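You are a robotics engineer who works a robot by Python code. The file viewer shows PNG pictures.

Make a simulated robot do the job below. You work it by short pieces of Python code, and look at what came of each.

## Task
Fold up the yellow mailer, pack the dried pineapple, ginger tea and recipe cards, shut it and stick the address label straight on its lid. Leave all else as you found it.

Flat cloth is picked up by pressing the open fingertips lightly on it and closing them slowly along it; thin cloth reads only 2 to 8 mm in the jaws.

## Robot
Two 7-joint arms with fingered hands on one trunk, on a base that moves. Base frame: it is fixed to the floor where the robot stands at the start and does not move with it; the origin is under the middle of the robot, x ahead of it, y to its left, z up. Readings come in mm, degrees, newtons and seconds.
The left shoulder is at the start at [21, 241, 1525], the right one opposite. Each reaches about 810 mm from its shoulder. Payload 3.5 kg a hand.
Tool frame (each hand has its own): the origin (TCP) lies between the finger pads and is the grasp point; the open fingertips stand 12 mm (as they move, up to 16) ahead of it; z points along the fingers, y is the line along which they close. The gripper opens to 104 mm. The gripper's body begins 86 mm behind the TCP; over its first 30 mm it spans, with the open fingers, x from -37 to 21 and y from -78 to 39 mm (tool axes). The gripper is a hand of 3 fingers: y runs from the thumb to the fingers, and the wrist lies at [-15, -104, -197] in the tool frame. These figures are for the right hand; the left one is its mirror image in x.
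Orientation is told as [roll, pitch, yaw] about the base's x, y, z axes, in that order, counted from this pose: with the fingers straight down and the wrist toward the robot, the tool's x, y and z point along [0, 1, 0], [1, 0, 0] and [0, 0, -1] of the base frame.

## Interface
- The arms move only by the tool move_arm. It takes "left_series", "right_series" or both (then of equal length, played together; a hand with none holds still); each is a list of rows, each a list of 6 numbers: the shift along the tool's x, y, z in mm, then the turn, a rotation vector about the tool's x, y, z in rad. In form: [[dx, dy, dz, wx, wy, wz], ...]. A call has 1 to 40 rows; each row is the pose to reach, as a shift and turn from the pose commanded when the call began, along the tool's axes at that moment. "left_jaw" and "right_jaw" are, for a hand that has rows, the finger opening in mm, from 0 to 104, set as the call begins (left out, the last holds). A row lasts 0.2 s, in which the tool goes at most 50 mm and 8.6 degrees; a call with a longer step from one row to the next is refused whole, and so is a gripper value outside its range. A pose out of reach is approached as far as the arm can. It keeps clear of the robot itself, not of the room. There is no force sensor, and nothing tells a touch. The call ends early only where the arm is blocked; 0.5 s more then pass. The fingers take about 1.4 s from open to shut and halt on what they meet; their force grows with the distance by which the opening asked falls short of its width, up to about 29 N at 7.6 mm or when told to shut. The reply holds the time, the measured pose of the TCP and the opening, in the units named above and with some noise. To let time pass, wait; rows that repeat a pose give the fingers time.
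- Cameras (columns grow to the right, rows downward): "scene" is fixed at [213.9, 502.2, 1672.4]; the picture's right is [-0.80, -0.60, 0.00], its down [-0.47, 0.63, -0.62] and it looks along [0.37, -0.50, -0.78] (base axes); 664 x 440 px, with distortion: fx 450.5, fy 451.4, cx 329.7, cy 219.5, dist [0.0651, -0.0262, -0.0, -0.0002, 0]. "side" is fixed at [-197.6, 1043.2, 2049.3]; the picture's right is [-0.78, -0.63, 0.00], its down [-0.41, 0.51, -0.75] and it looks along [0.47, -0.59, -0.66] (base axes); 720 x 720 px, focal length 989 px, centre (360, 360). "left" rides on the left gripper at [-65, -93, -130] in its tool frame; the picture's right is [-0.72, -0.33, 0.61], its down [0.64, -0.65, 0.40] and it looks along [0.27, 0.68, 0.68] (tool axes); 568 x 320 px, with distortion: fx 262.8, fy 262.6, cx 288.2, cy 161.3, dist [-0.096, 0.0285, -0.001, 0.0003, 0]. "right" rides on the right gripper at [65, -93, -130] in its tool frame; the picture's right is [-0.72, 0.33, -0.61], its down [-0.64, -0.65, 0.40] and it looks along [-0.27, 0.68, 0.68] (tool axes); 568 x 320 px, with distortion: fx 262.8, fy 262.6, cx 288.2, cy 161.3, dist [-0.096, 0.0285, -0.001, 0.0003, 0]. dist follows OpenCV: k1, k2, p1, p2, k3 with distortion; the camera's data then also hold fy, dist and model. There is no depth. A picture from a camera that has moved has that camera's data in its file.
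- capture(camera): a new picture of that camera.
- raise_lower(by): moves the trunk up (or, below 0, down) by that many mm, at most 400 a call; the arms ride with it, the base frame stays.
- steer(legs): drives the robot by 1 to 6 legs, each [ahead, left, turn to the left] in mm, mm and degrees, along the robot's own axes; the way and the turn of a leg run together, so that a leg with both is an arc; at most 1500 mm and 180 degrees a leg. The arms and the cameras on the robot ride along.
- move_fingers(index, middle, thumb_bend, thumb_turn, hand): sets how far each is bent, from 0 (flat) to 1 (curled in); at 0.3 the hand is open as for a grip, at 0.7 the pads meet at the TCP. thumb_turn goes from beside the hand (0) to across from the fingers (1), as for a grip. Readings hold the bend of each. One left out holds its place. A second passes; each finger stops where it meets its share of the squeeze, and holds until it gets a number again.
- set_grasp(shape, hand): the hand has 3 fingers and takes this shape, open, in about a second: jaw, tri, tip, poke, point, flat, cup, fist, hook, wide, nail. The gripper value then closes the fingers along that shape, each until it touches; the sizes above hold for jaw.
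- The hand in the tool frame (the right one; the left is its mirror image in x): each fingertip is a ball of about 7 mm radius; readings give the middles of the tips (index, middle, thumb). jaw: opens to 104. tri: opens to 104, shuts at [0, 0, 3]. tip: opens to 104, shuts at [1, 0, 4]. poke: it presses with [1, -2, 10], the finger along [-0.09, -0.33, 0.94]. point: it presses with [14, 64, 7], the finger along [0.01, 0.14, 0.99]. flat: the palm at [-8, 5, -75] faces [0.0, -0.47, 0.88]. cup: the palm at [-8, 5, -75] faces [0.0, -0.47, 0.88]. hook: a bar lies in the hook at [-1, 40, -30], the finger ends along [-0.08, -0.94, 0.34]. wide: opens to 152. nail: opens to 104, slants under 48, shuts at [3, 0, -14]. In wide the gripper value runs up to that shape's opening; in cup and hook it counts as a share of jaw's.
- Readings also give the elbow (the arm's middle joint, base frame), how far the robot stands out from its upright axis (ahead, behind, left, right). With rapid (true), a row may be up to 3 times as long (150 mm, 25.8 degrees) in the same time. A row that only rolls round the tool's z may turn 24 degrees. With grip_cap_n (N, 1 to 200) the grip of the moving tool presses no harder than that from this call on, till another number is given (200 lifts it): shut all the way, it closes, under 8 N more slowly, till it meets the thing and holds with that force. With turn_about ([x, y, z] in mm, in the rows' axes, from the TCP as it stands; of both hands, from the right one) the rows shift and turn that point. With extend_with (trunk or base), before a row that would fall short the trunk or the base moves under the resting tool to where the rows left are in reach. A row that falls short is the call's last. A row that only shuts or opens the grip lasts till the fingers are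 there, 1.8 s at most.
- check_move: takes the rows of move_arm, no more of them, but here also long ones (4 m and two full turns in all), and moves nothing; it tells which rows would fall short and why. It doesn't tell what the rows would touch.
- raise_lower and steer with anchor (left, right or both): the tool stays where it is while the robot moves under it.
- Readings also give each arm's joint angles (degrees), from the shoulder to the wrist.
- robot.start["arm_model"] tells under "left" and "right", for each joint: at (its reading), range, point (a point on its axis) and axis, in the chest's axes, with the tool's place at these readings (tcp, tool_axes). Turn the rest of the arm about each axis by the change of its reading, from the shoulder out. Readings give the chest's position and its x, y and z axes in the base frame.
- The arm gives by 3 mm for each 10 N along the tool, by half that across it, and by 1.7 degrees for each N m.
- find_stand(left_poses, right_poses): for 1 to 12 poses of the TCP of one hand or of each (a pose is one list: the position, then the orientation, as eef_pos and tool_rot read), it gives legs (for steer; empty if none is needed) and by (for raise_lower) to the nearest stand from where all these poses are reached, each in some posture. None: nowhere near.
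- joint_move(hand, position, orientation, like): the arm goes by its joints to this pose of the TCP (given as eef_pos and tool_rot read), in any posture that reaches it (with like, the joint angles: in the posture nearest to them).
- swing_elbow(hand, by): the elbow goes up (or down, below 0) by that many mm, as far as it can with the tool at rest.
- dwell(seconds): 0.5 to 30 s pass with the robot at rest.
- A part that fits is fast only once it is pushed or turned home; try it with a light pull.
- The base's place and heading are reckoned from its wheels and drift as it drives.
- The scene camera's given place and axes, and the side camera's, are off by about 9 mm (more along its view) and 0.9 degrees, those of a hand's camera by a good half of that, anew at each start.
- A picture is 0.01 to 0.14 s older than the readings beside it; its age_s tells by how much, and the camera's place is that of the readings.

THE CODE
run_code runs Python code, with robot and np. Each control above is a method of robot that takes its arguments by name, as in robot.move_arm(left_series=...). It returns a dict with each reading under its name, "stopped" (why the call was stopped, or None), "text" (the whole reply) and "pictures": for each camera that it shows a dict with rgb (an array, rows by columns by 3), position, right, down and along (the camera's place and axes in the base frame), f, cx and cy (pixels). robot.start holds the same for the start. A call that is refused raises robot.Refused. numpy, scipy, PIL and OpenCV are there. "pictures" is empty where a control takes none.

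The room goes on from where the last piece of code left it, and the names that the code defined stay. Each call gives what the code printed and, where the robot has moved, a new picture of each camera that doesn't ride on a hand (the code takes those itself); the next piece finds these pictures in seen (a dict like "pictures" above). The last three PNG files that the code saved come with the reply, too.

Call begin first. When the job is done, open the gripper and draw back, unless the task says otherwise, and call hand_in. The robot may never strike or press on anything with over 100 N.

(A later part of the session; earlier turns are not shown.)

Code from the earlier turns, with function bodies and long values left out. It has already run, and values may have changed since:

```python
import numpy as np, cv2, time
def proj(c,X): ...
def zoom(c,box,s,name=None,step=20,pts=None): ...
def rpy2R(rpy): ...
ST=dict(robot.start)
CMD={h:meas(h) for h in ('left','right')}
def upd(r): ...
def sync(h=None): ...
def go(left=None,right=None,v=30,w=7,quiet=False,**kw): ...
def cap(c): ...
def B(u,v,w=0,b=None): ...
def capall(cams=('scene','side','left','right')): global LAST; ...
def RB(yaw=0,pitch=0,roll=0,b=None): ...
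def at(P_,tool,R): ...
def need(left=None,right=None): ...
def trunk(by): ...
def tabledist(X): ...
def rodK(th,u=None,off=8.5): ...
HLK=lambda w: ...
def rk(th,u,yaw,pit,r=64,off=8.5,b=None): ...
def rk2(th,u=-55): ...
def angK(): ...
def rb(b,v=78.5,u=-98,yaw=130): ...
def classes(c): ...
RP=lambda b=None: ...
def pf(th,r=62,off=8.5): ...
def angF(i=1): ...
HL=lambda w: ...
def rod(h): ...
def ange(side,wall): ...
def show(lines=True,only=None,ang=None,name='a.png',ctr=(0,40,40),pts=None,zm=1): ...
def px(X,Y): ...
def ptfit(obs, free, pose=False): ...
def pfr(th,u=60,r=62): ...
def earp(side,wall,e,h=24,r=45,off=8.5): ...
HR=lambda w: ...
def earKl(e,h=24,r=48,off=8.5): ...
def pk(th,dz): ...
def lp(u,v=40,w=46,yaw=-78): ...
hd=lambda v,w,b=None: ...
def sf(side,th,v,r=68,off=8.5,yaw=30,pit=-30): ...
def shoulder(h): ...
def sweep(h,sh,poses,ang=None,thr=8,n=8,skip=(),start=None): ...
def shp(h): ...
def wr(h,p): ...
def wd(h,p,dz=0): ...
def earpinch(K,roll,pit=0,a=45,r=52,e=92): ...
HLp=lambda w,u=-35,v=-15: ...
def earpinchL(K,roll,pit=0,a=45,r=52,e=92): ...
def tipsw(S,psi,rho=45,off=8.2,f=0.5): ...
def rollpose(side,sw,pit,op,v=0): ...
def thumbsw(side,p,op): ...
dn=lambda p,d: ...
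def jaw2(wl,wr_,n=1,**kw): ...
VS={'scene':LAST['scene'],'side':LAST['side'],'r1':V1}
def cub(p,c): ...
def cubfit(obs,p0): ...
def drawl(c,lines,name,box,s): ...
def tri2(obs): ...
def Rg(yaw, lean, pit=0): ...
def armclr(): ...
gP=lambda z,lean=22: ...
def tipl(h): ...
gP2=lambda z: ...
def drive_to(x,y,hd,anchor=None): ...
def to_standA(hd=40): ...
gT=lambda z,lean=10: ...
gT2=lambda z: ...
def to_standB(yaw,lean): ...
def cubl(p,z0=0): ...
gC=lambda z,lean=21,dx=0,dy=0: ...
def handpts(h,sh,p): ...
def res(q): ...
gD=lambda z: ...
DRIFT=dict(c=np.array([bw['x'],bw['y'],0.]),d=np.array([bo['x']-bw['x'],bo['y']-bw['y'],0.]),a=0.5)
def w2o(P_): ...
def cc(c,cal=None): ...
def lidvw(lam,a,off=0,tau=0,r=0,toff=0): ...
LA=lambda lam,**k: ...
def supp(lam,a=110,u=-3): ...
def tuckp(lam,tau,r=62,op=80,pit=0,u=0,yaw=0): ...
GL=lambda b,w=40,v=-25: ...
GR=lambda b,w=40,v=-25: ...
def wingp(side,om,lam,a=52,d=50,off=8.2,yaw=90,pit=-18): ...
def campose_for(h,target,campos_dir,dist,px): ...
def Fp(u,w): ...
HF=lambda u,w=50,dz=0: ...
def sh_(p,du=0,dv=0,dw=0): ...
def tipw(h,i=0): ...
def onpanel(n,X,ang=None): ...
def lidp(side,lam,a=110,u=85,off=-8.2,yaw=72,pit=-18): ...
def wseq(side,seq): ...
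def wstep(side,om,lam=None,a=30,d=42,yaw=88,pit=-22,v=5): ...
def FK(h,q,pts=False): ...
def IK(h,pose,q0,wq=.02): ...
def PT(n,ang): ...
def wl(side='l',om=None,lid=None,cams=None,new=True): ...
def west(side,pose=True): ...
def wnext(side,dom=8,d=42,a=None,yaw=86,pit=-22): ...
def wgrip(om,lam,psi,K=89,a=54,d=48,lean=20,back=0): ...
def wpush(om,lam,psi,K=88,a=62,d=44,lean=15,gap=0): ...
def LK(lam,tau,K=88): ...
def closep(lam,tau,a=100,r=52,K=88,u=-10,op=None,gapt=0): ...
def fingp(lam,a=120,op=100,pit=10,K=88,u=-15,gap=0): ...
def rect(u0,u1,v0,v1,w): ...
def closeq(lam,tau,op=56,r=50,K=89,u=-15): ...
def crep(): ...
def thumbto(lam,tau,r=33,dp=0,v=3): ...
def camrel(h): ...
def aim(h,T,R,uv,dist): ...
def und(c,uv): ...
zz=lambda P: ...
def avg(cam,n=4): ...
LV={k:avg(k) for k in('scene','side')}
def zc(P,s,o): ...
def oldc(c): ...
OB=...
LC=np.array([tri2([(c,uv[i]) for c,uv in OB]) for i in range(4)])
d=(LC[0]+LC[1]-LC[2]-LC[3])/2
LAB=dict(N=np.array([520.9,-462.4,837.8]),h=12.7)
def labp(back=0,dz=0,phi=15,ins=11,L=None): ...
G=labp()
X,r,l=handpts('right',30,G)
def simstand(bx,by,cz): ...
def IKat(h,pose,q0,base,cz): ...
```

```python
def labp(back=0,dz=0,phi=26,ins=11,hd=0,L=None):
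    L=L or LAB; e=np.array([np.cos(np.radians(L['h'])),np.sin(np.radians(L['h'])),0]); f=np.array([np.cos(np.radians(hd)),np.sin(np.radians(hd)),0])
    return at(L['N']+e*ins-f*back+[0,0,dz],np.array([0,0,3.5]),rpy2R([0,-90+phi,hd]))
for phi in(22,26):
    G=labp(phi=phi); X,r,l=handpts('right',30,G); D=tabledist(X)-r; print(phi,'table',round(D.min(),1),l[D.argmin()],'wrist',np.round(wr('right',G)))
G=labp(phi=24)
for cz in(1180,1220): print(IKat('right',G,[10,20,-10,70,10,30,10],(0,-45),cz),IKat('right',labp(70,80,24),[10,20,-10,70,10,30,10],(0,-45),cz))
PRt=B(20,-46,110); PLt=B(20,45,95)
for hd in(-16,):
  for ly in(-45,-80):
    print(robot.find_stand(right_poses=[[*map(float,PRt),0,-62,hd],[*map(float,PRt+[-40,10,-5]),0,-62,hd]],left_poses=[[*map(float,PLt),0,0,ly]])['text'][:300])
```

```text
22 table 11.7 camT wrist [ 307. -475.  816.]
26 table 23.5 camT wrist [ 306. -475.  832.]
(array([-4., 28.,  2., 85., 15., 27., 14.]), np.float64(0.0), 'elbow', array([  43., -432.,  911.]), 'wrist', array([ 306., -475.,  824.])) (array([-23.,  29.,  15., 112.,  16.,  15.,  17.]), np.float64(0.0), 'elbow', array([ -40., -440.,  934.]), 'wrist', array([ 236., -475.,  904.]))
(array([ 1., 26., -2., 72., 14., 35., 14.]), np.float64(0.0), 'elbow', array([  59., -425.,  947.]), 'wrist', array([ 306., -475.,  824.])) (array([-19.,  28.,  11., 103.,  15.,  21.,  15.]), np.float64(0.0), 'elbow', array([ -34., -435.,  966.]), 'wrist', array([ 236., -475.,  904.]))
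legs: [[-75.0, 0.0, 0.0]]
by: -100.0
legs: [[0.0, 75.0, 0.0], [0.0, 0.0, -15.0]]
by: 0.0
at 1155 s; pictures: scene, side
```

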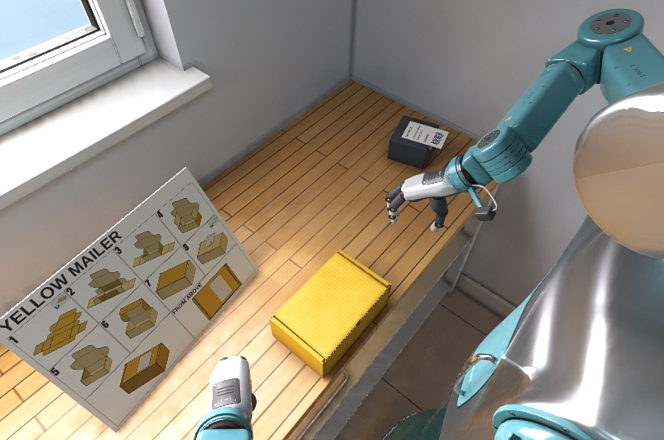

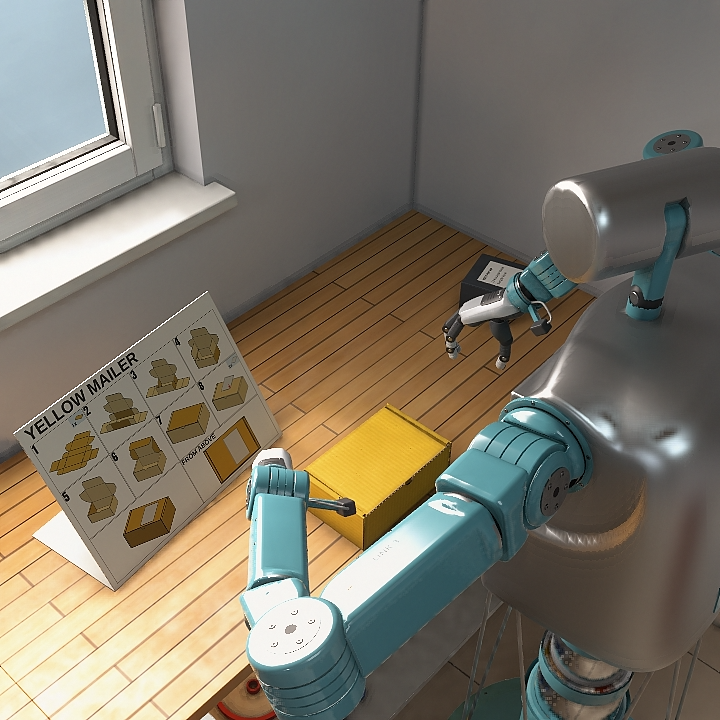

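```python
import time
capall()
from PIL import Image
Image.fromarray(LAST['scene']['rgb']).resize((1328,880)).save('a.png')
Image.fromarray(LAST['side']['rgb']).resize((1080,1080)).save('b.png')
print(ST['text'])
print(labp(), labp(70,80))
print(CMD)
```

```text
clock: 1149.6
left_eef_pos: [439.5, 399.4, 988.5]
left_tool_rot: [-0.1, -10.0, -38.3]
left_grip_width: 0.4
left_shape: jaw
left_bend: [0.7, 0.71, 0.7, 1.0]
left_fingertips: [[-5.2, 4.0, 3.8], [10.2, 3.6, 2.4], [1.4, 2.2, 0.5]]
left_joint angles: [-5.9, 86.8, -10.8, 132.7, 60.6, -30.5, 16.5]
left_elbow: [136.1, 676.9, 1233.9]
right_eef_pos: [402.2, -40.7, 989.3]
right_tool_rot: [0.0, 0.2, 16.9]
right_grip_width: 65.4
right_shape: jaw
right_bend: [0.45, 0.45, 0.44, 1.0]
right_fingertips: [[5.8, 38.3, 4.2], [-11.0, 38.6, 3.8], [-1.1, -39.2, 2.7]]
right_joint angles: [95.6, 57.4, -112.0, 143.8, 35.3, -67.4, 81.0]
right_elbow: [263.0, -349.2, 1259.6]
trunk travel left (down, up): [-360.0, 394.0]
robot x, y, heading: [42.0, 139.8, -2.0]
stands out: [437.0, 240.0, 609.0, 548.0]
chest position: [74.8, 134.6, 1266.7]
chest axes: [[0.9957, -0.0375, -0.0841], [0.0377, 0.9993, 0.0], [0.0841, -0.0032, 0.9965]]
(array([ 528.48510082, -459.98169175,  839.33429901]), array([[ 0.        ,  0.43837115,  0.89879405],
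       [ 1.        ,  0.        ,  0.        ],
       [ 0.        ,  0.89879405, -0.43837115]])) (array([ 458.48510082, -459.98169175,  919.33429901]), array([[ 0.        ,  0.43837115,  0.89879405],
       [ 1.        ,  0.        ,  0.        ],
       [ 0.        ,  0.89879405, -0.43837115]]))
{'left': (array([440., 400., 990.]), array([[ 6.21165091e-01,  7.71773881e-01,  1.36084558e-01],
       [ 7.83679737e-01, -6.11728197e-01, -1.07864186e-01],
       [-1.62668816e-17,  1.73648178e-01, -9.84807753e-01]])), 'right': (array([400., -40., 990.]), array([[-0.2856672 ,  0.95832888,  0.        ],
       [ 0.95832888,  0.2856672 ,  0.        ],
       [ 0.        ,  0.        , -1.        ]]))}
at 1158 s; pictures: a.png, b.png
```

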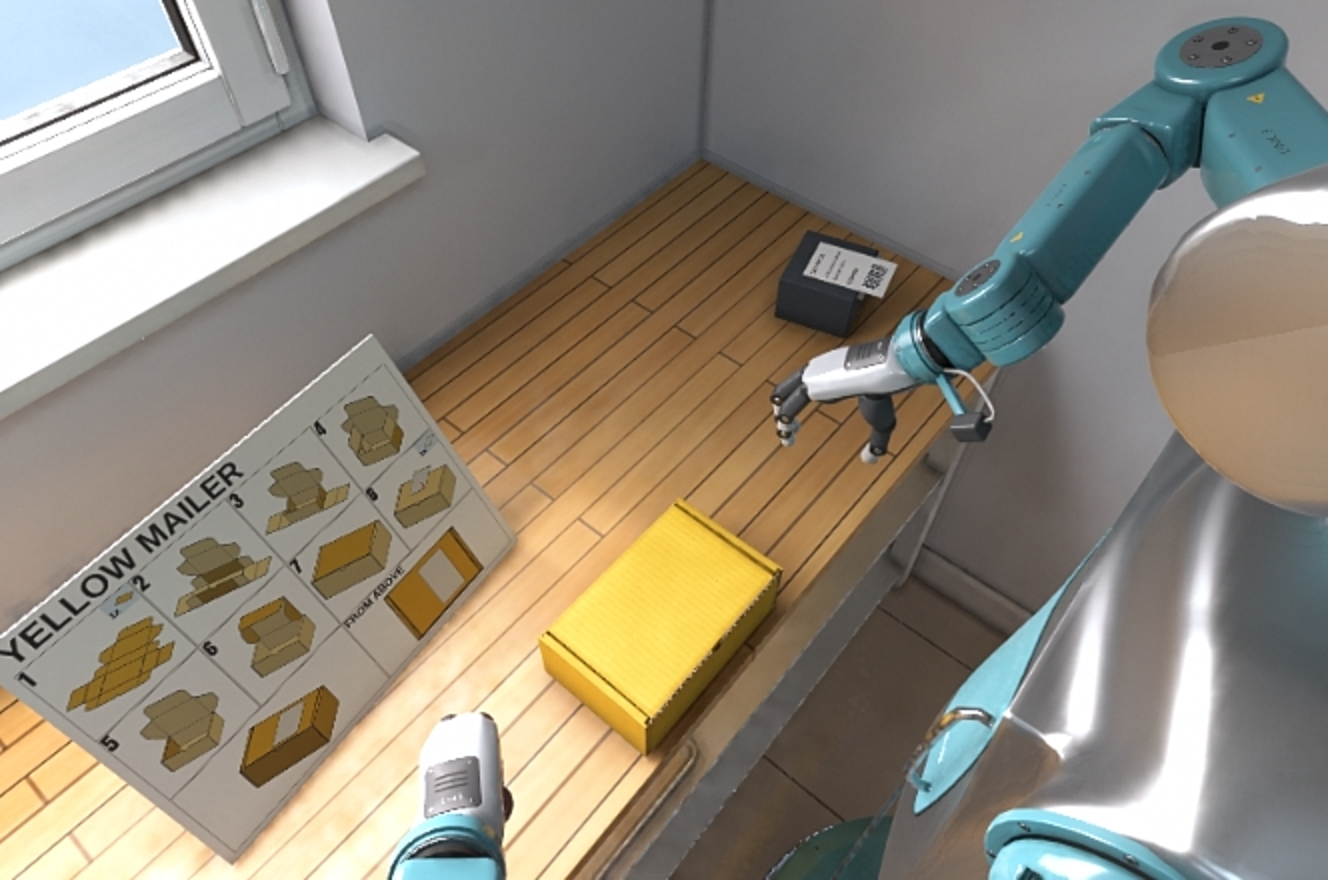

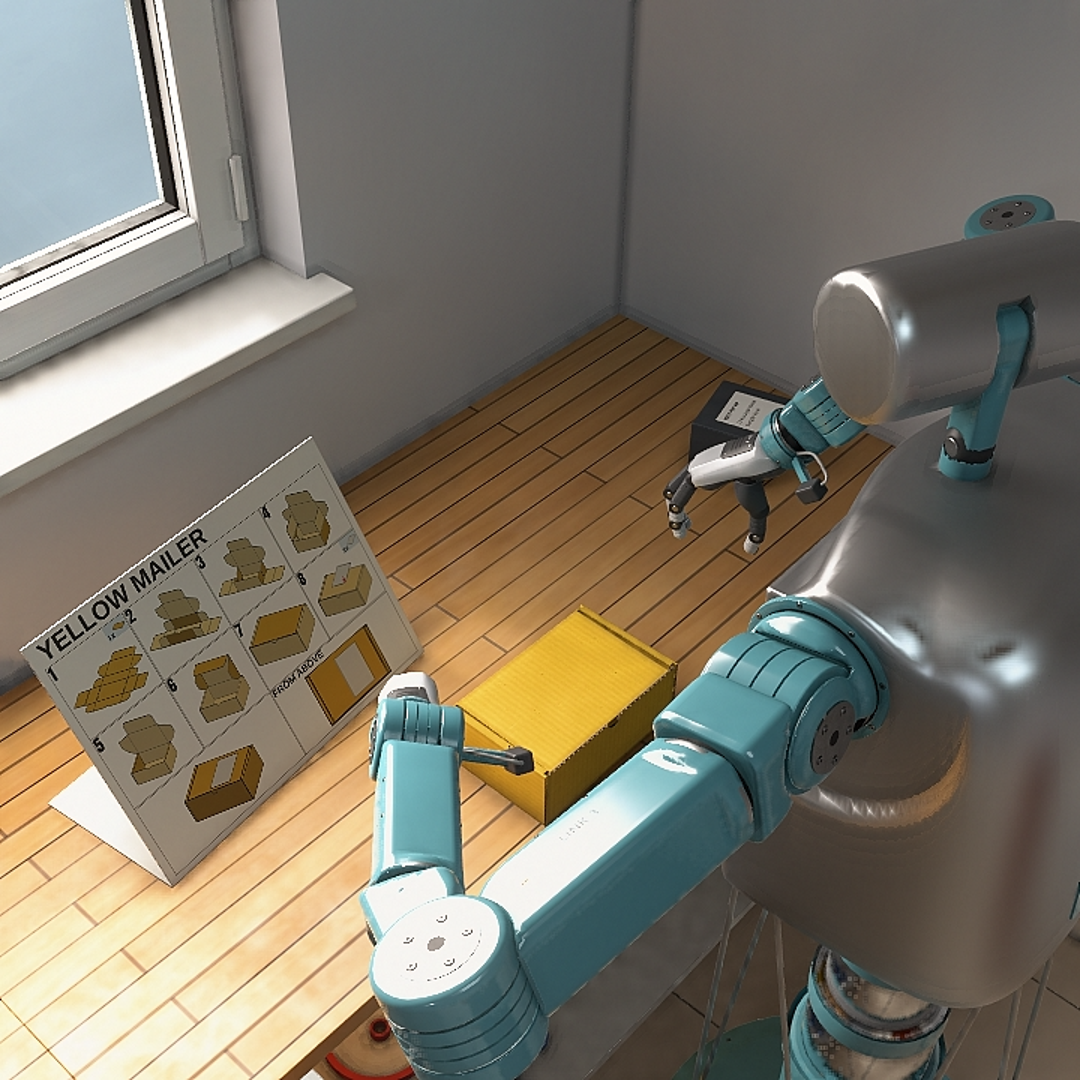

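```python
Rp=labp()[1]
q0=np.array(ST['right_joint angles'])
tgt=(np.array([470,-250,1010.]),Rp)
r=IK('right',tgt,np.array([0,26,0,90,14,32,14.]))
print(r)
print(FK('right',q0,pts=True))
for j in robot.start['arm_model']['right']['joints'] if isinstance(robot.start['arm_model']['right'],dict) and 'joints' in robot.start['arm_model']['right'] else []:
    print(j)
```

```text
(array([-25.51972228,  25.61883378,  15.37178231, 118.50725631,
        15.49287876,   9.56354552,  14.37286739]), np.float64(0.0099182979861364))
(array([402.29732469, -41.21549686, 989.53013611]), array([[-2.90598800e-01,  9.56805352e-01, -1.97162546e-03],
       [ 9.56831102e-01,  2.90674955e-01, -7.78468475e-04],
       [-2.20769730e-04, -2.05782451e-03, -1.00004755e+00]]), array([[  88.17305   ,  -39.52855   , 1265.018     ],
       [  85.64715   , -106.48165   , 1265.018     ],
       [ 131.49202898, -184.51318559, 1265.73502117],
       [ 261.47986899, -353.05025959, 1256.8565742 ],
       [ 294.57616717, -270.1126862 , 1228.8483482 ],
       [ 307.17251212,  -85.85699033, 1187.01359562],
       [ 338.73321209,  -76.32599826, 1143.03947252]]))
at 1158 s; pictures: none, as the robot has not moved
```

```python
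q1=r[0]
for t in np.linspace(0,1,11):
    q=q0*(1-t)+q1*t
    p,R_,pts=FK('right',q,pts=True)
    print(round(t,1),p.round(),'elb',pts[3].round(),'wr',pts[5].round(),R_[:,2].round(2))
print(robot.start['arm_model']['right'])
```

```text
0.0 [402. -41. 990.] elb [ 261. -353. 1257.] wr [ 307.  -86. 1187.] [-0. -0. -1.]
0.1 [407.  23. 999.] elb [ 271. -342. 1221.] wr [ 316.  -68. 1182.] [ 0.03  0.16 -0.99]
0.2 [ 412.   77. 1020.] elb [ 272. -330. 1182.] wr [ 324.  -55. 1178.] [ 0.06  0.33 -0.94]
0.3 [ 423.  115. 1049.] elb [ 264. -319. 1142.] wr [ 333.  -49. 1173.] [ 0.11  0.49 -0.86]
0.4 [ 441.  130. 1080.] elb [ 245. -307. 1103.] wr [ 343.  -52. 1164.] [ 0.19  0.63 -0.75]
0.5 [ 468.  120. 1104.] elb [ 216. -295. 1067.] wr [ 352.  -65. 1151.] [ 0.3   0.72 -0.63]
0.6 [ 498.   83. 1115.] elb [ 178. -284. 1038.] wr [ 357.  -89. 1129.] [ 0.45  0.73 -0.51]
0.7 [ 523.   22. 1107.] elb [ 132. -273. 1016.] wr [ 353. -123. 1100.] [ 0.62  0.65 -0.43]
0.8 [ 532.  -58. 1082.] elb [  80. -262. 1005.] wr [ 336. -166. 1066.] [ 0.77  0.5  -0.4 ]
0.9 [ 516. -152. 1046.] elb [  25. -251. 1006.] wr [ 301. -214. 1031.] [ 0.87  0.27 -0.41]
1.0 [ 470. -250. 1010.] elb [ -31. -239. 1019.] wr [ 247. -265. 1003.] [ 0.9   0.   -0.44]
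{'at': [-31.68, 37.42, 3.8, 109.77, 25.82, -40.04, 13.96], 'range': [[-66.0, 170.0], [-23.0, 147.0], [-147.0, 147.0], [2.0, 144.0], [-164.0, 164.0], [-115.0, 115.0], [-172.0, 172.0]], 'point': [[20.0, -173.5, 0.0], [20.0, -240.5, 0.0], [-17.7, -295.5, -61.2], [-80.8, -425.3, -217.9], [1.9, -428.3, -261.6], [183.7, -398.8, -305.6], [216.9, -398.8, -349.4]], 'axis': [[0.0, -1.0, 0.0], [-0.851, 0.0, 0.5251], [-0.4171, -0.6077, -0.6759], [0.2621, -0.7924, 0.5508], [0.96, 0.1561, -0.2323], [0.1932, -0.9701, 0.1467], [0.6048, 0.0, -0.7964]], 'slides': [False, False, False, False, False, False, False], 'tcp': [288.8, -383.7, -502.5], 'tool_axes': [[-0.0011, 1.0, -0.0008], [1.0, 0.0011, 0.0037], [0.0037, -0.0008, -1.0]]}
at 1158 s; pictures: none, as the robot has not moved
```

```python
r=robot.joint_move(hand='right',position=[470,-250,1010],orientation=[0,-64,0],like=[float(x) for x in q1])
upd(r); print(r['text']); sync()
print(CMD['right'])
```

```text
clock: 1163.9
left_eef_pos: [439.2, 399.9, 989.2]
left_tool_rot: [-0.1, -10.0, -38.3]
left_grip_width: 0.4
left_shape: jaw
left_bend: [0.7, 0.71, 0.7, 1.0]
left_fingertips: [[-5.2, 4.0, 3.8], [10.2, 3.6, 2.4], [1.4, 2.2, 0.5]]
left_joint angles: [-6.2, 87.3, -10.4, 132.8, 60.7, -30.2, 16.8]
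left_elbow: [138.1, 672.4, 1239.5]
right_eef_pos: [469.8, -251.2, 1008.6]
right_tool_rot: [0.6, -64.1, -0.6]
right_grip_width: 65.4
right_shape: jaw
right_bend: [0.45, 0.45, 0.44, 1.0]
right_fingertips: [[5.8, 38.3, 4.2], [-11.0, 38.6, 3.8], [-1.1, -39.2, 2.7]]
right_joint angles: [-25.5, 25.8, 15.4, 118.5, 17.1, 9.6, 13.2]
right_elbow: [-32.6, -241.2, 1017.9]
trunk travel left (down, up): [-360.0, 394.0]
robot x, y, heading: [42.0, 139.8, -2.0]
stands out: [471.0, 240.0, 609.0, 450.0]
chest position: [73.4, 135.3, 1265.0]
chest axes: [[0.9957, -0.0375, -0.0847], [0.0376, 0.9993, -0.0001], [0.0846, -0.0031, 0.9964]]
(array([ 469.8, -251.2, 1008.6]), array([[ 0.00105175,  0.43677784,  0.89956879],
       [ 0.99998899, -0.00457409,  0.00105175],
       [ 0.00457409,  0.89955778, -0.43677784]]))
at 1164 s; pictures: scene, side
```

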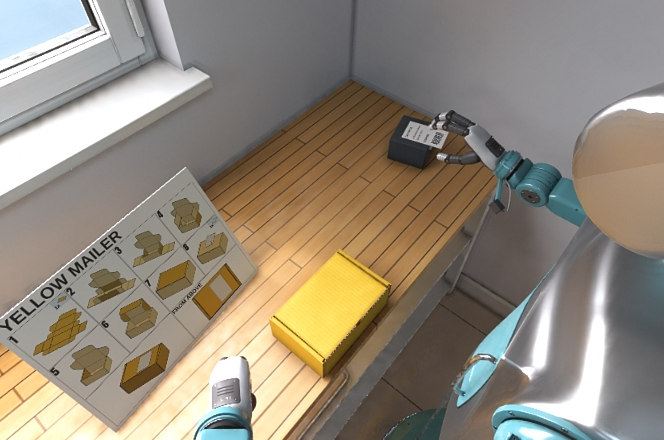

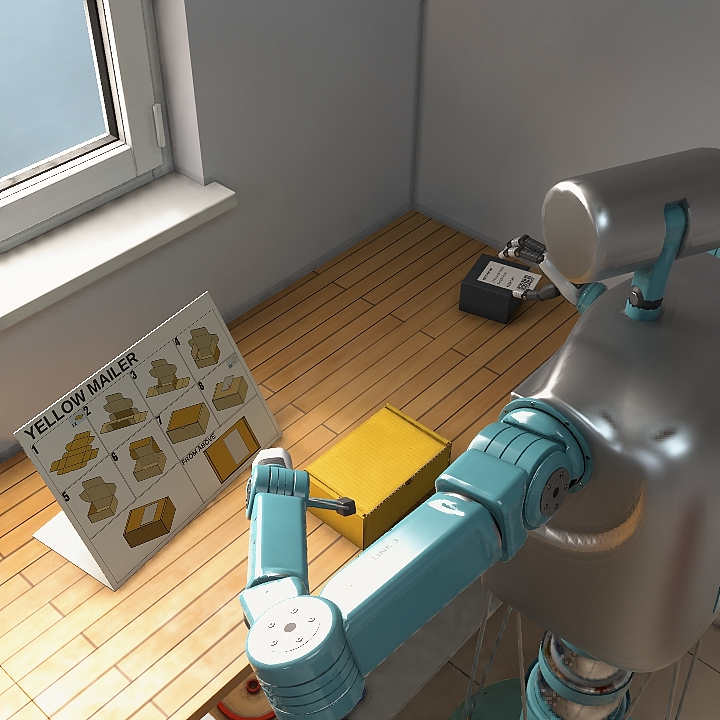

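```python
r=drive_to(0,-45,0)
sync()
print(ST['text']); print(armclr())
capall()
Image.fromarray(LAST['right']['rgb']).resize((1136,640)).save('a.png')
```

```text
drive None [1.7, -49.9, -0.1] [ 442. -418. 1009.] [388. 230. 989.]
clock: 1168.1
left_eef_pos: [388.3, 230.3, 989.4]
left_tool_rot: [-0.2, -10.1, -36.1]
left_grip_width: 0.4
left_shape: jaw
left_bend: [0.7, 0.71, 0.7, 1.0]
left_fingertips: [[-5.2, 4.0, 3.8], [10.2, 3.6, 2.4], [1.4, 2.2, 0.5]]
left_joint angles: [-6.2, 87.3, -10.4, 132.8, 60.6, -30.2, 16.8]
left_elbow: [77.1, 492.9, 1235.6]
right_eef_pos: [442.2, -417.6, 1009.3]
right_tool_rot: [0.4, -64.0, 1.7]
right_grip_width: 65.4
right_shape: jaw
right_bend: [0.45, 0.45, 0.44, 1.0]
right_fingertips: [[5.8, 38.3, 4.2], [-11.0, 38.6, 3.8], [-1.1, -39.2, 2.7]]
right_joint angles: [-25.4, 25.8, 15.4, 118.6, 17.0, 9.3, 13.2]
right_elbow: [-59.9, -425.1, 1019.8]
trunk travel left (down, up): [-360.0, 395.0]
robot x, y, heading: [1.7, -49.9, -0.1]
stands out: [472.0, 240.0, 609.0, 450.0]
chest position: [34.3, -47.6, 1265.4]
chest axes: [[0.9964, 0.0002, -0.0852], [-0.0002, 1.0, -0.0004], [0.0852, 0.0004, 0.9964]]
{'elbow': [-60.0, -425.0, 1020.0], 'disp': 310, 'box': 519, 'wall': 160}
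at 1169 s; pictures: scene, side, a.png
```

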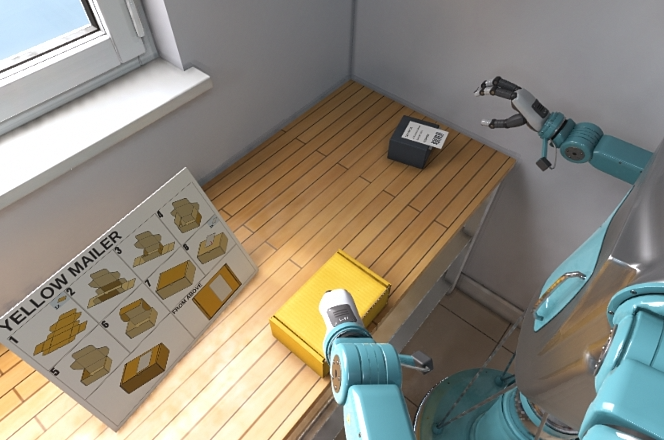

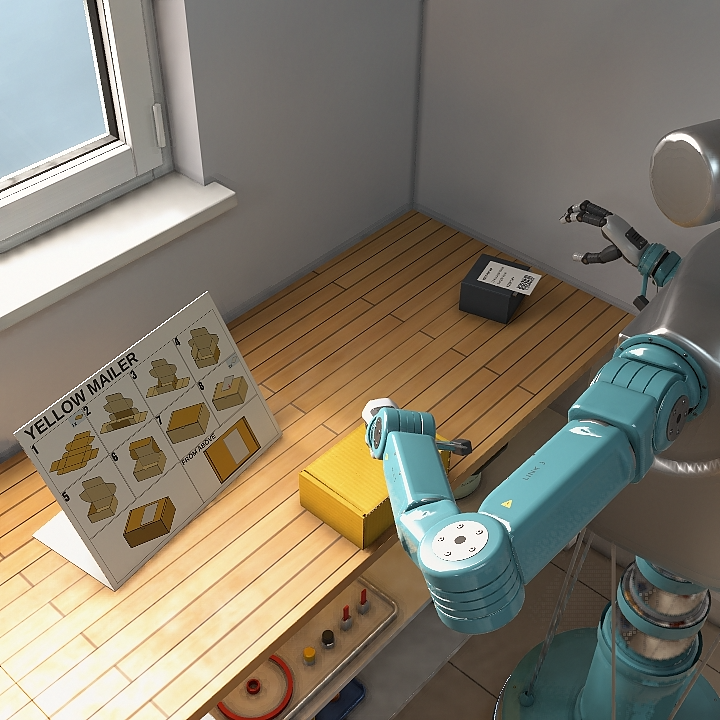

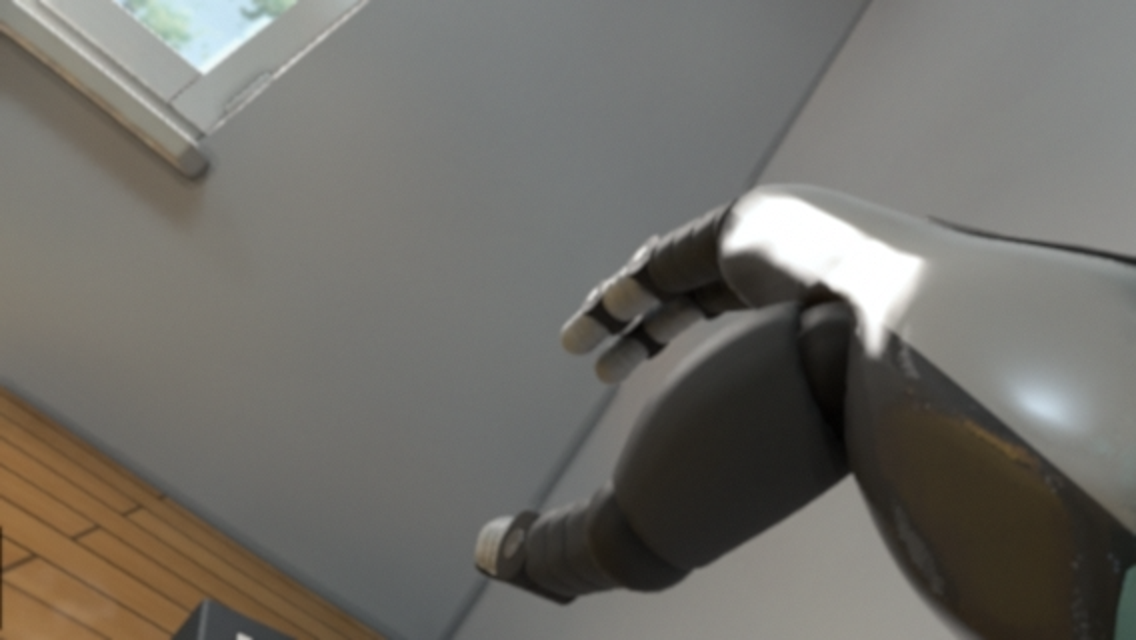

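```python
trunk(-55)
print(ST['chest position'], armclr())
print(need(right=[labp(80,60)]))
go(right=[labp(80,60)],v=25,right_jaw=40)
print(armclr(), ST['right_joint angles'], ST['chest position'])
capall()
Image.fromarray(LAST['right']['rgb']).resize((1136,640)).save('a.png')
```

```text
stopped None [46.6, -48.2, 1211.6]
left [387.2 229.8 990.2] [ -0.3 -10.  -36.3] err [-1.1 -0.5  0.8] [-0.   0.1 -0.2] w 0.4
right [ 442.  -420.  1011.2] [  0.2 -64.    1.8] err [-0.2 -2.4  1.9] [-0.1 -0.  -0.1] w 65.4
[46.6, -48.2, 1211.6] {'elbow': [-57.0, -435.0, 974.0], 'disp': 311, 'box': 522, 'wall': 154}
True
right [ 449.  -460.9  900.1] [ -0.5 -64.1   0.8] err [ 0.5 -0.9  0.8] [-0.2 -0.1  0.4] w 38.3
{'elbow': [-42.0, -434.0, 963.0], 'disp': 267, 'box': 530, 'wall': 123} [-22.6, 27.3, 14.7, 104.3, 14.2, 22.1, 16.9] [46.9, -48.2, 1211.5]
at 1175 s; pictures: scene, side, a.png
```

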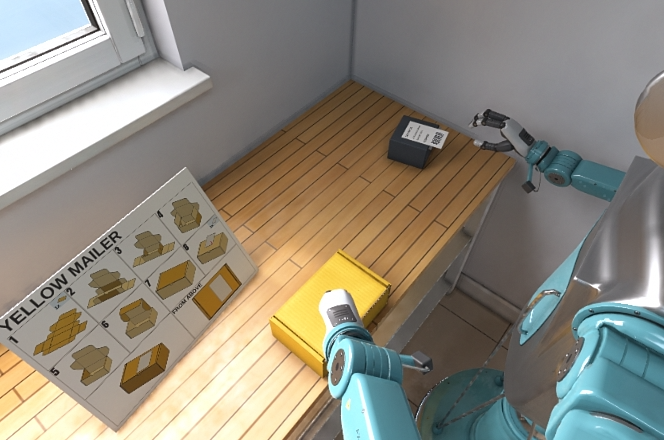

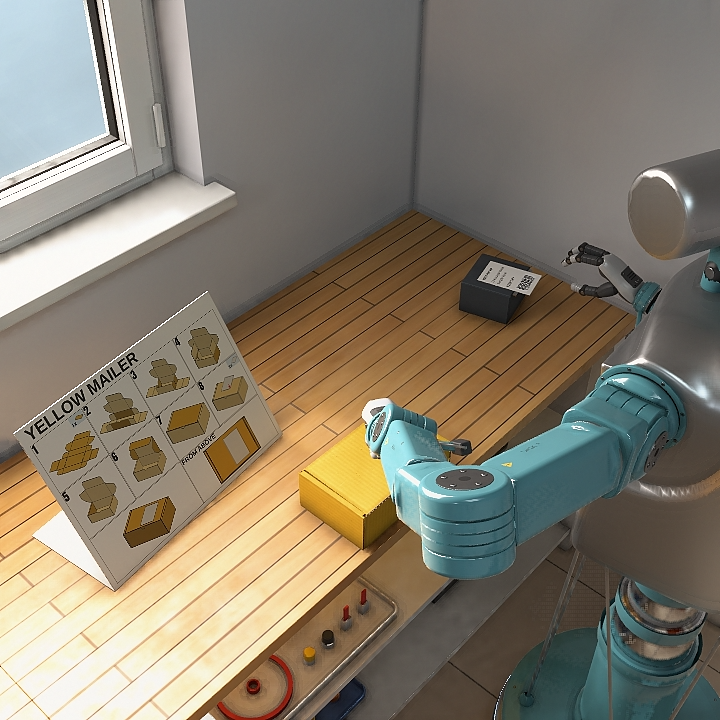

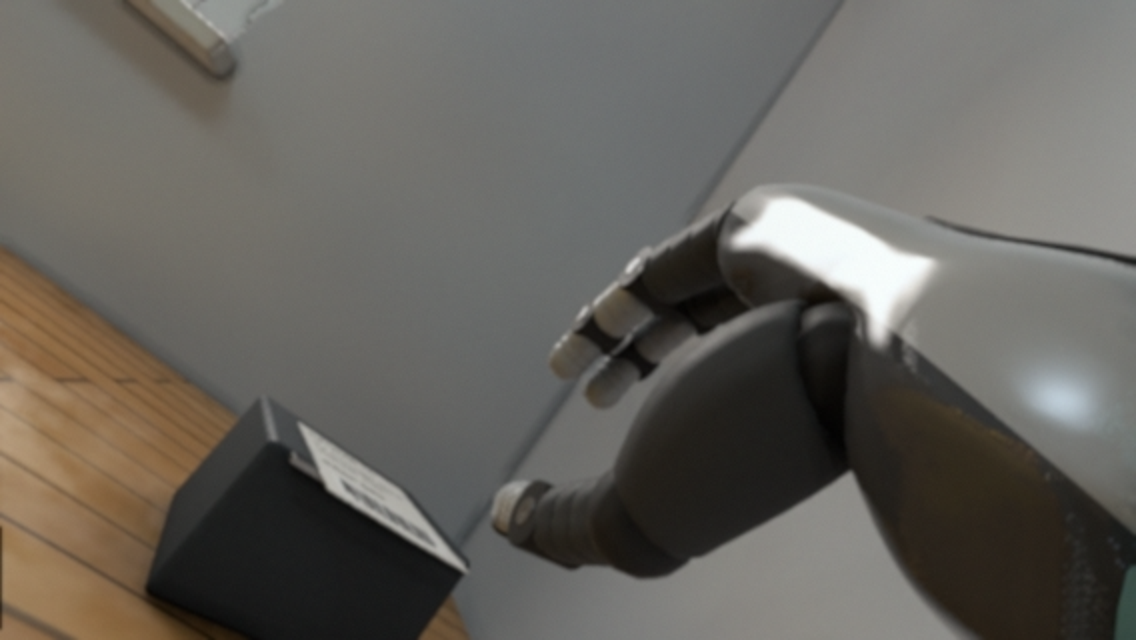

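```python
LCs=np.array([[623,-398.4,838],[639.5,-474.8,838],[529,-500.6,837.8],[512.6,-424.2,837.8]])
print(LC)
V1=avg('right',4)
print(type(V1), V1.keys() if hasattr(V1,'keys') else None)
print(proj(cc(V1),LCs))
drawl(cc(V1),[(np.vstack([LCs,LCs[:1]]),(255,0,0))],'a.png',(110,180,270,320),7)
S1=avg('scene',4); D1=avg('side',4)
drawl(cc(S1),[(np.vstack([LCs,LCs[:1]]),(255,0,0))],'b.png',(380,100,520,180),9)
```

```text
[[ 622.9852141  -398.3677145   838.72245734]
 [ 639.52672659 -474.79292041  837.57881079]
 [ 526.07380198 -482.50732386  838.5717882 ]
 [ 512.64637125 -424.22388856  836.81922226]]
<class 'dict'> dict_keys(['position', 'right', 'down', 'along', 'f', 'cx', 'cy', 'fy', 'dist', 'model', 'age_s', 'rgb', 'name'])
[[149.39450844 205.67361213]
 [201.68459106 241.11231414]
 [238.5410185  282.70026203]
 [166.86205854 238.5910085 ]]
at 1179 s; pictures: a.png, b.png
```

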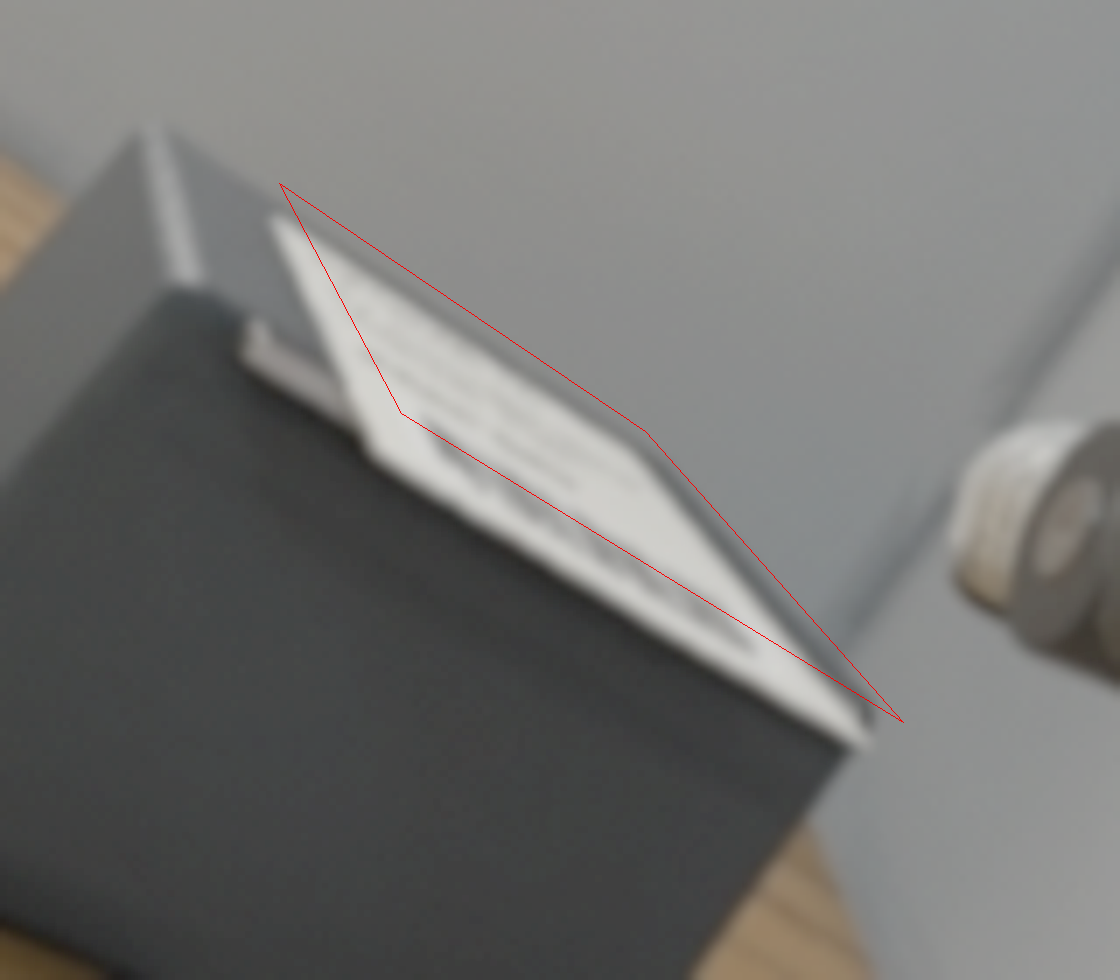

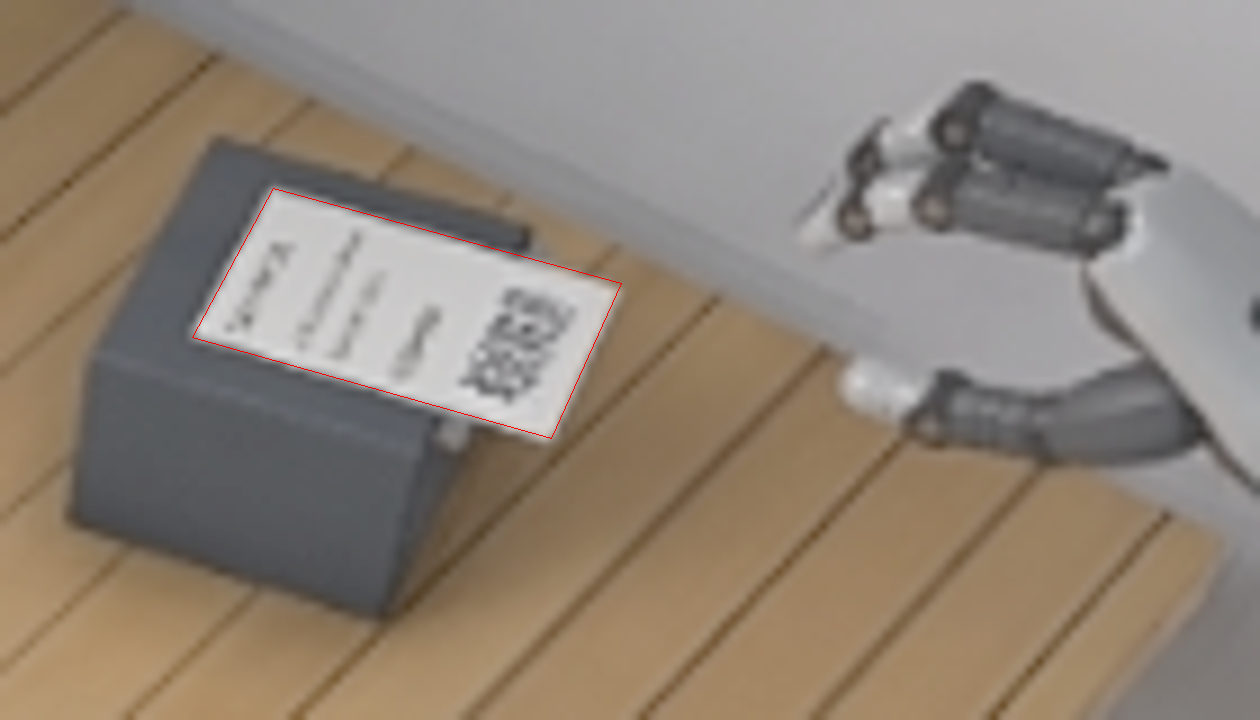

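```python
p,R_=labp(60,95,phi=45)
print(need(right=[(p,R_)]))
go(right=[(p,R_)],v=25); print(armclr())
V2=avg('right',4)
p,R_=labp(60,50,phi=35); p=p+np.array([0,70,0])
go(right=[(p,R_)],v=25); print(armclr())
V3=avg('right',4)
for V,n in ((V2,'a.png'),(V3,'b.png')):
    uv=proj(cc(V),LCs); print(uv.round(1))
    c=uv.mean(0); box=(int(c[0]-80),int(min(c[1]-70,180)),int(c[0]+80),int(min(c[1]+70,320))); print(box)
    drawl(cc(V),[(np.vstack([LCs,LCs[:1]]),(255,0,0))],n,box,7)
```

```text
True
right [ 468.6 -462.4  936.1] [ -0.1 -45.   -0.2] err [-0.6 -2.4  0.8] [-0.1  0.  -0.3] w 38.4
{'elbow': [-26.0, -483.0, 993.0], 'disp': 279, 'box': 542, 'wall': 107}
right [ 470.4 -391.6  889.3] [  0.4 -55.1  -0.4] err [ 1.6 -1.6 -0.5] [ 0.2 -0.1 -0.1] w 38.4
{'elbow': [-30.0, -396.0, 943.0], 'disp': 250, 'box': 459, 'wall': 194}
[[158.1 193.7]
 [211.5 226.2]
 [227.1 292.8]
 [150.  257.2]]
(106, 172, 266, 312)
[[217.1 219.9]
 [262.5 249.9]
 [309.9 306.1]
 [252.5 274.2]]
(180, 180, 340, 320)
at 1184 s; pictures: scene, side, a.png, b.png
```

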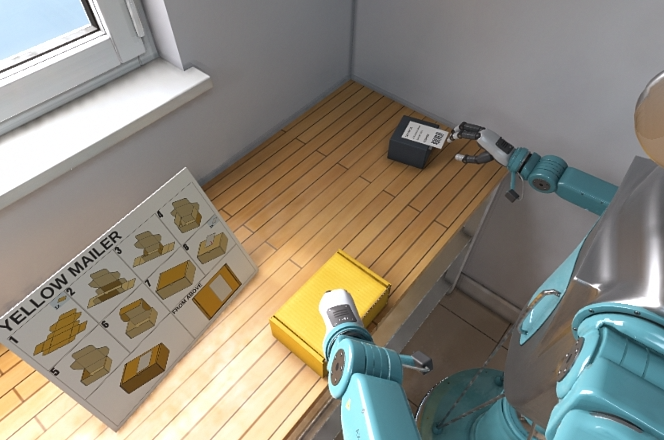

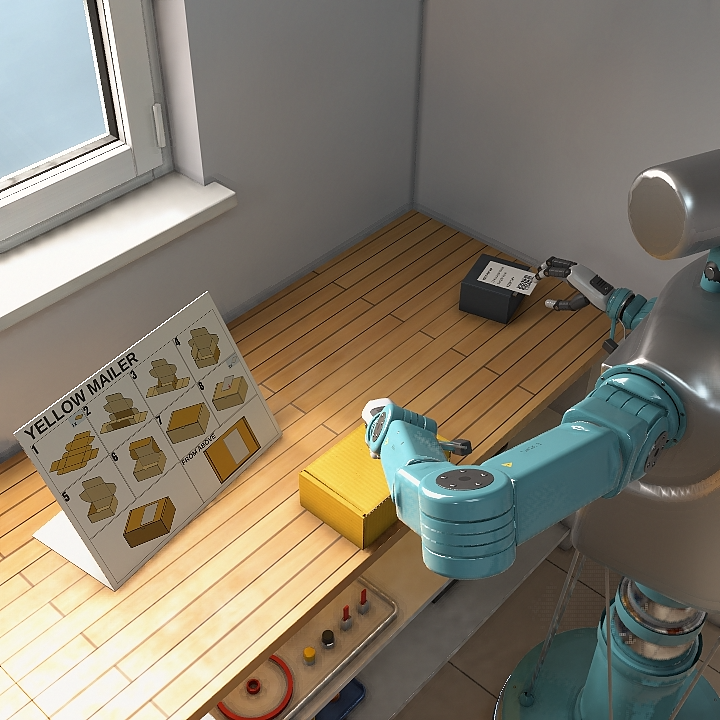

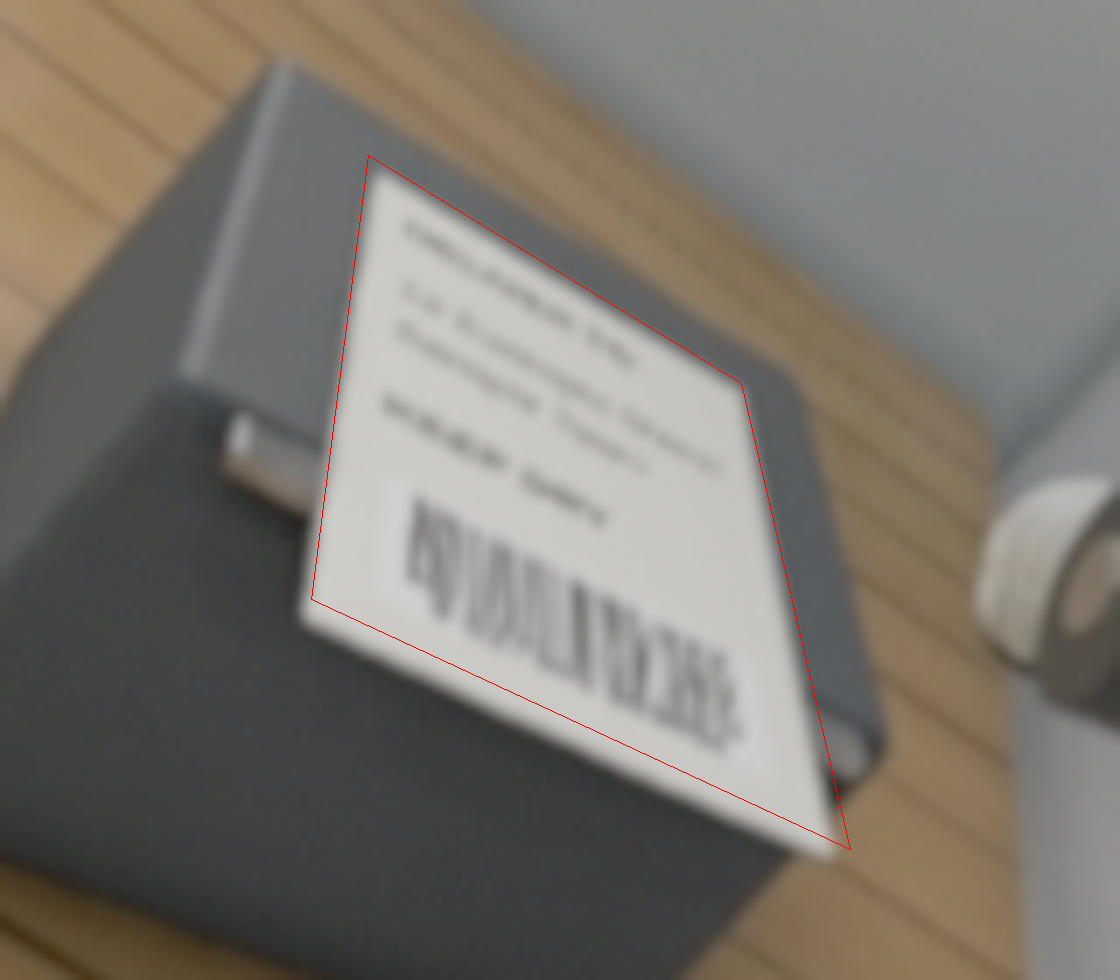

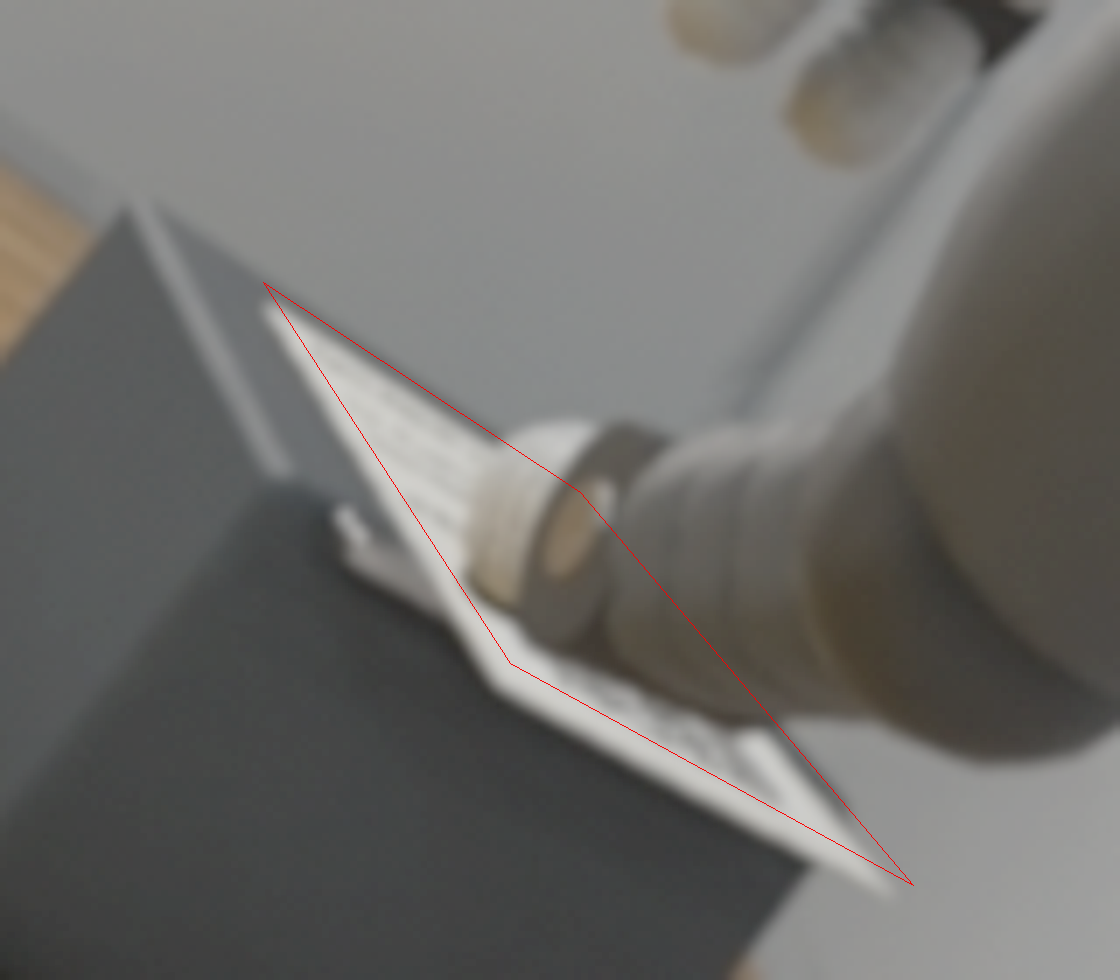

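```python
def px(x,y,o,s): return np.array([o[0]+x/s-0.5,o[1]+y/s-0.5])
obs={'V1':(V1,[px(271,214,(110,180),7),px(634,450,(110,180),7),px(876,750,(110,180),7),px(372,459,(110,180),7)]),
     'V2':(V2,[px(376,170,(106,172),7),px(742,385,(106,172),7),px(838,865,(106,172),7),px(299,622,(106,172),7)]),
     'V3':(V3,[px(262,302,(180,180),7),None,px(897,900,(180,180),7),px(494,686,(180,180),7)])}
for i in range(4):
    o=[(cc(V),uv[i]) for V,uv in obs.values() if uv[i] is not None]
    print(i,tri2(o))
from scipy.optimize import least_squares
from scipy.spatial.transform import Rotation as Rot
def labc(x,L=None,W=None):
    L=x[6] if L is None else L; W=x[7] if W is None else W
    R_=Rot.from_euler('xyz',x[3:6],degrees=True).as_matrix()
    loc=np.array([[L,W/2,0],[L,-W/2,0],[0,-W/2,0],[0,W/2,0]])
    return x[:3]+loc@R_.T
def res(x):
    C=labc(x); r=[]
    for V,uv in obs.values():
        P=proj(cc(V),C)
        for i in range(4):
            if uv[i] is not None: r+=list(P[i]-uv[i])
    r+=[(x[6]-113)/3,(x[7]-78)/2]
    return np.array(r)
s=least_squares(res,[520.9,-462.4,837.8,0,0,12.7,113,78]); print(s.x.round(1),s.fun.round(1))
```

```text
0 [ 629.30951953 -401.08626767  833.68370389]
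1 [ 652.16663931 -478.05859771  832.84239442]
2 [ 531.10433978 -501.29437713  833.70362132]
3 [ 515.34934104 -425.30611901  832.84262201]
[ 5.238e+02 -4.635e+02  8.330e+02 -5.000e-01 -5.000e-01  1.220e+01
  1.160e+02  7.790e+01] [ 0.8 -0.6  0.7 -0.3  0.9 -0.3  1.2 -0.9 -0.4  0.4 -0.2  0.8 -0.4 -0.5
  0.1  0.3 -0.9 -0.  -1.1  0.5 -1.1  0.9  1.  -0. ]
at 1184 s; pictures: none, as the robot has not moved
```

```python
LAB={'N':np.array([523.8,-463.5,833.0]),'h':12.2}
LX=s.x.copy()
LC2=labc(LX)
for ph in (24,26,28):
    p=labp(0,0,phi=ph,ins=14)
    X=handpts('right',30,p)
    print(ph,p[0].round(1),tabledist(X) if not isinstance(X,tuple) else [type(k) for k in X])
print(need(right=[labp(70,40,ins=14),labp(35,0,ins=14),labp(0,0,ins=14)]))
```

```text
24 [ 534.3 -460.5  834.4] [<class 'numpy.ndarray'>, <class 'numpy.ndarray'>, <class 'numpy.ndarray'>]
26 [ 534.3 -460.5  834.5] [<class 'numpy.ndarray'>, <class 'numpy.ndarray'>, <class 'numpy.ndarray'>]
28 [ 534.4 -460.5  834.6] [<class 'numpy.ndarray'>, <class 'numpy.ndarray'>, <class 'numpy.ndarray'>]
True
at 1187 s; pictures: scene, side
```

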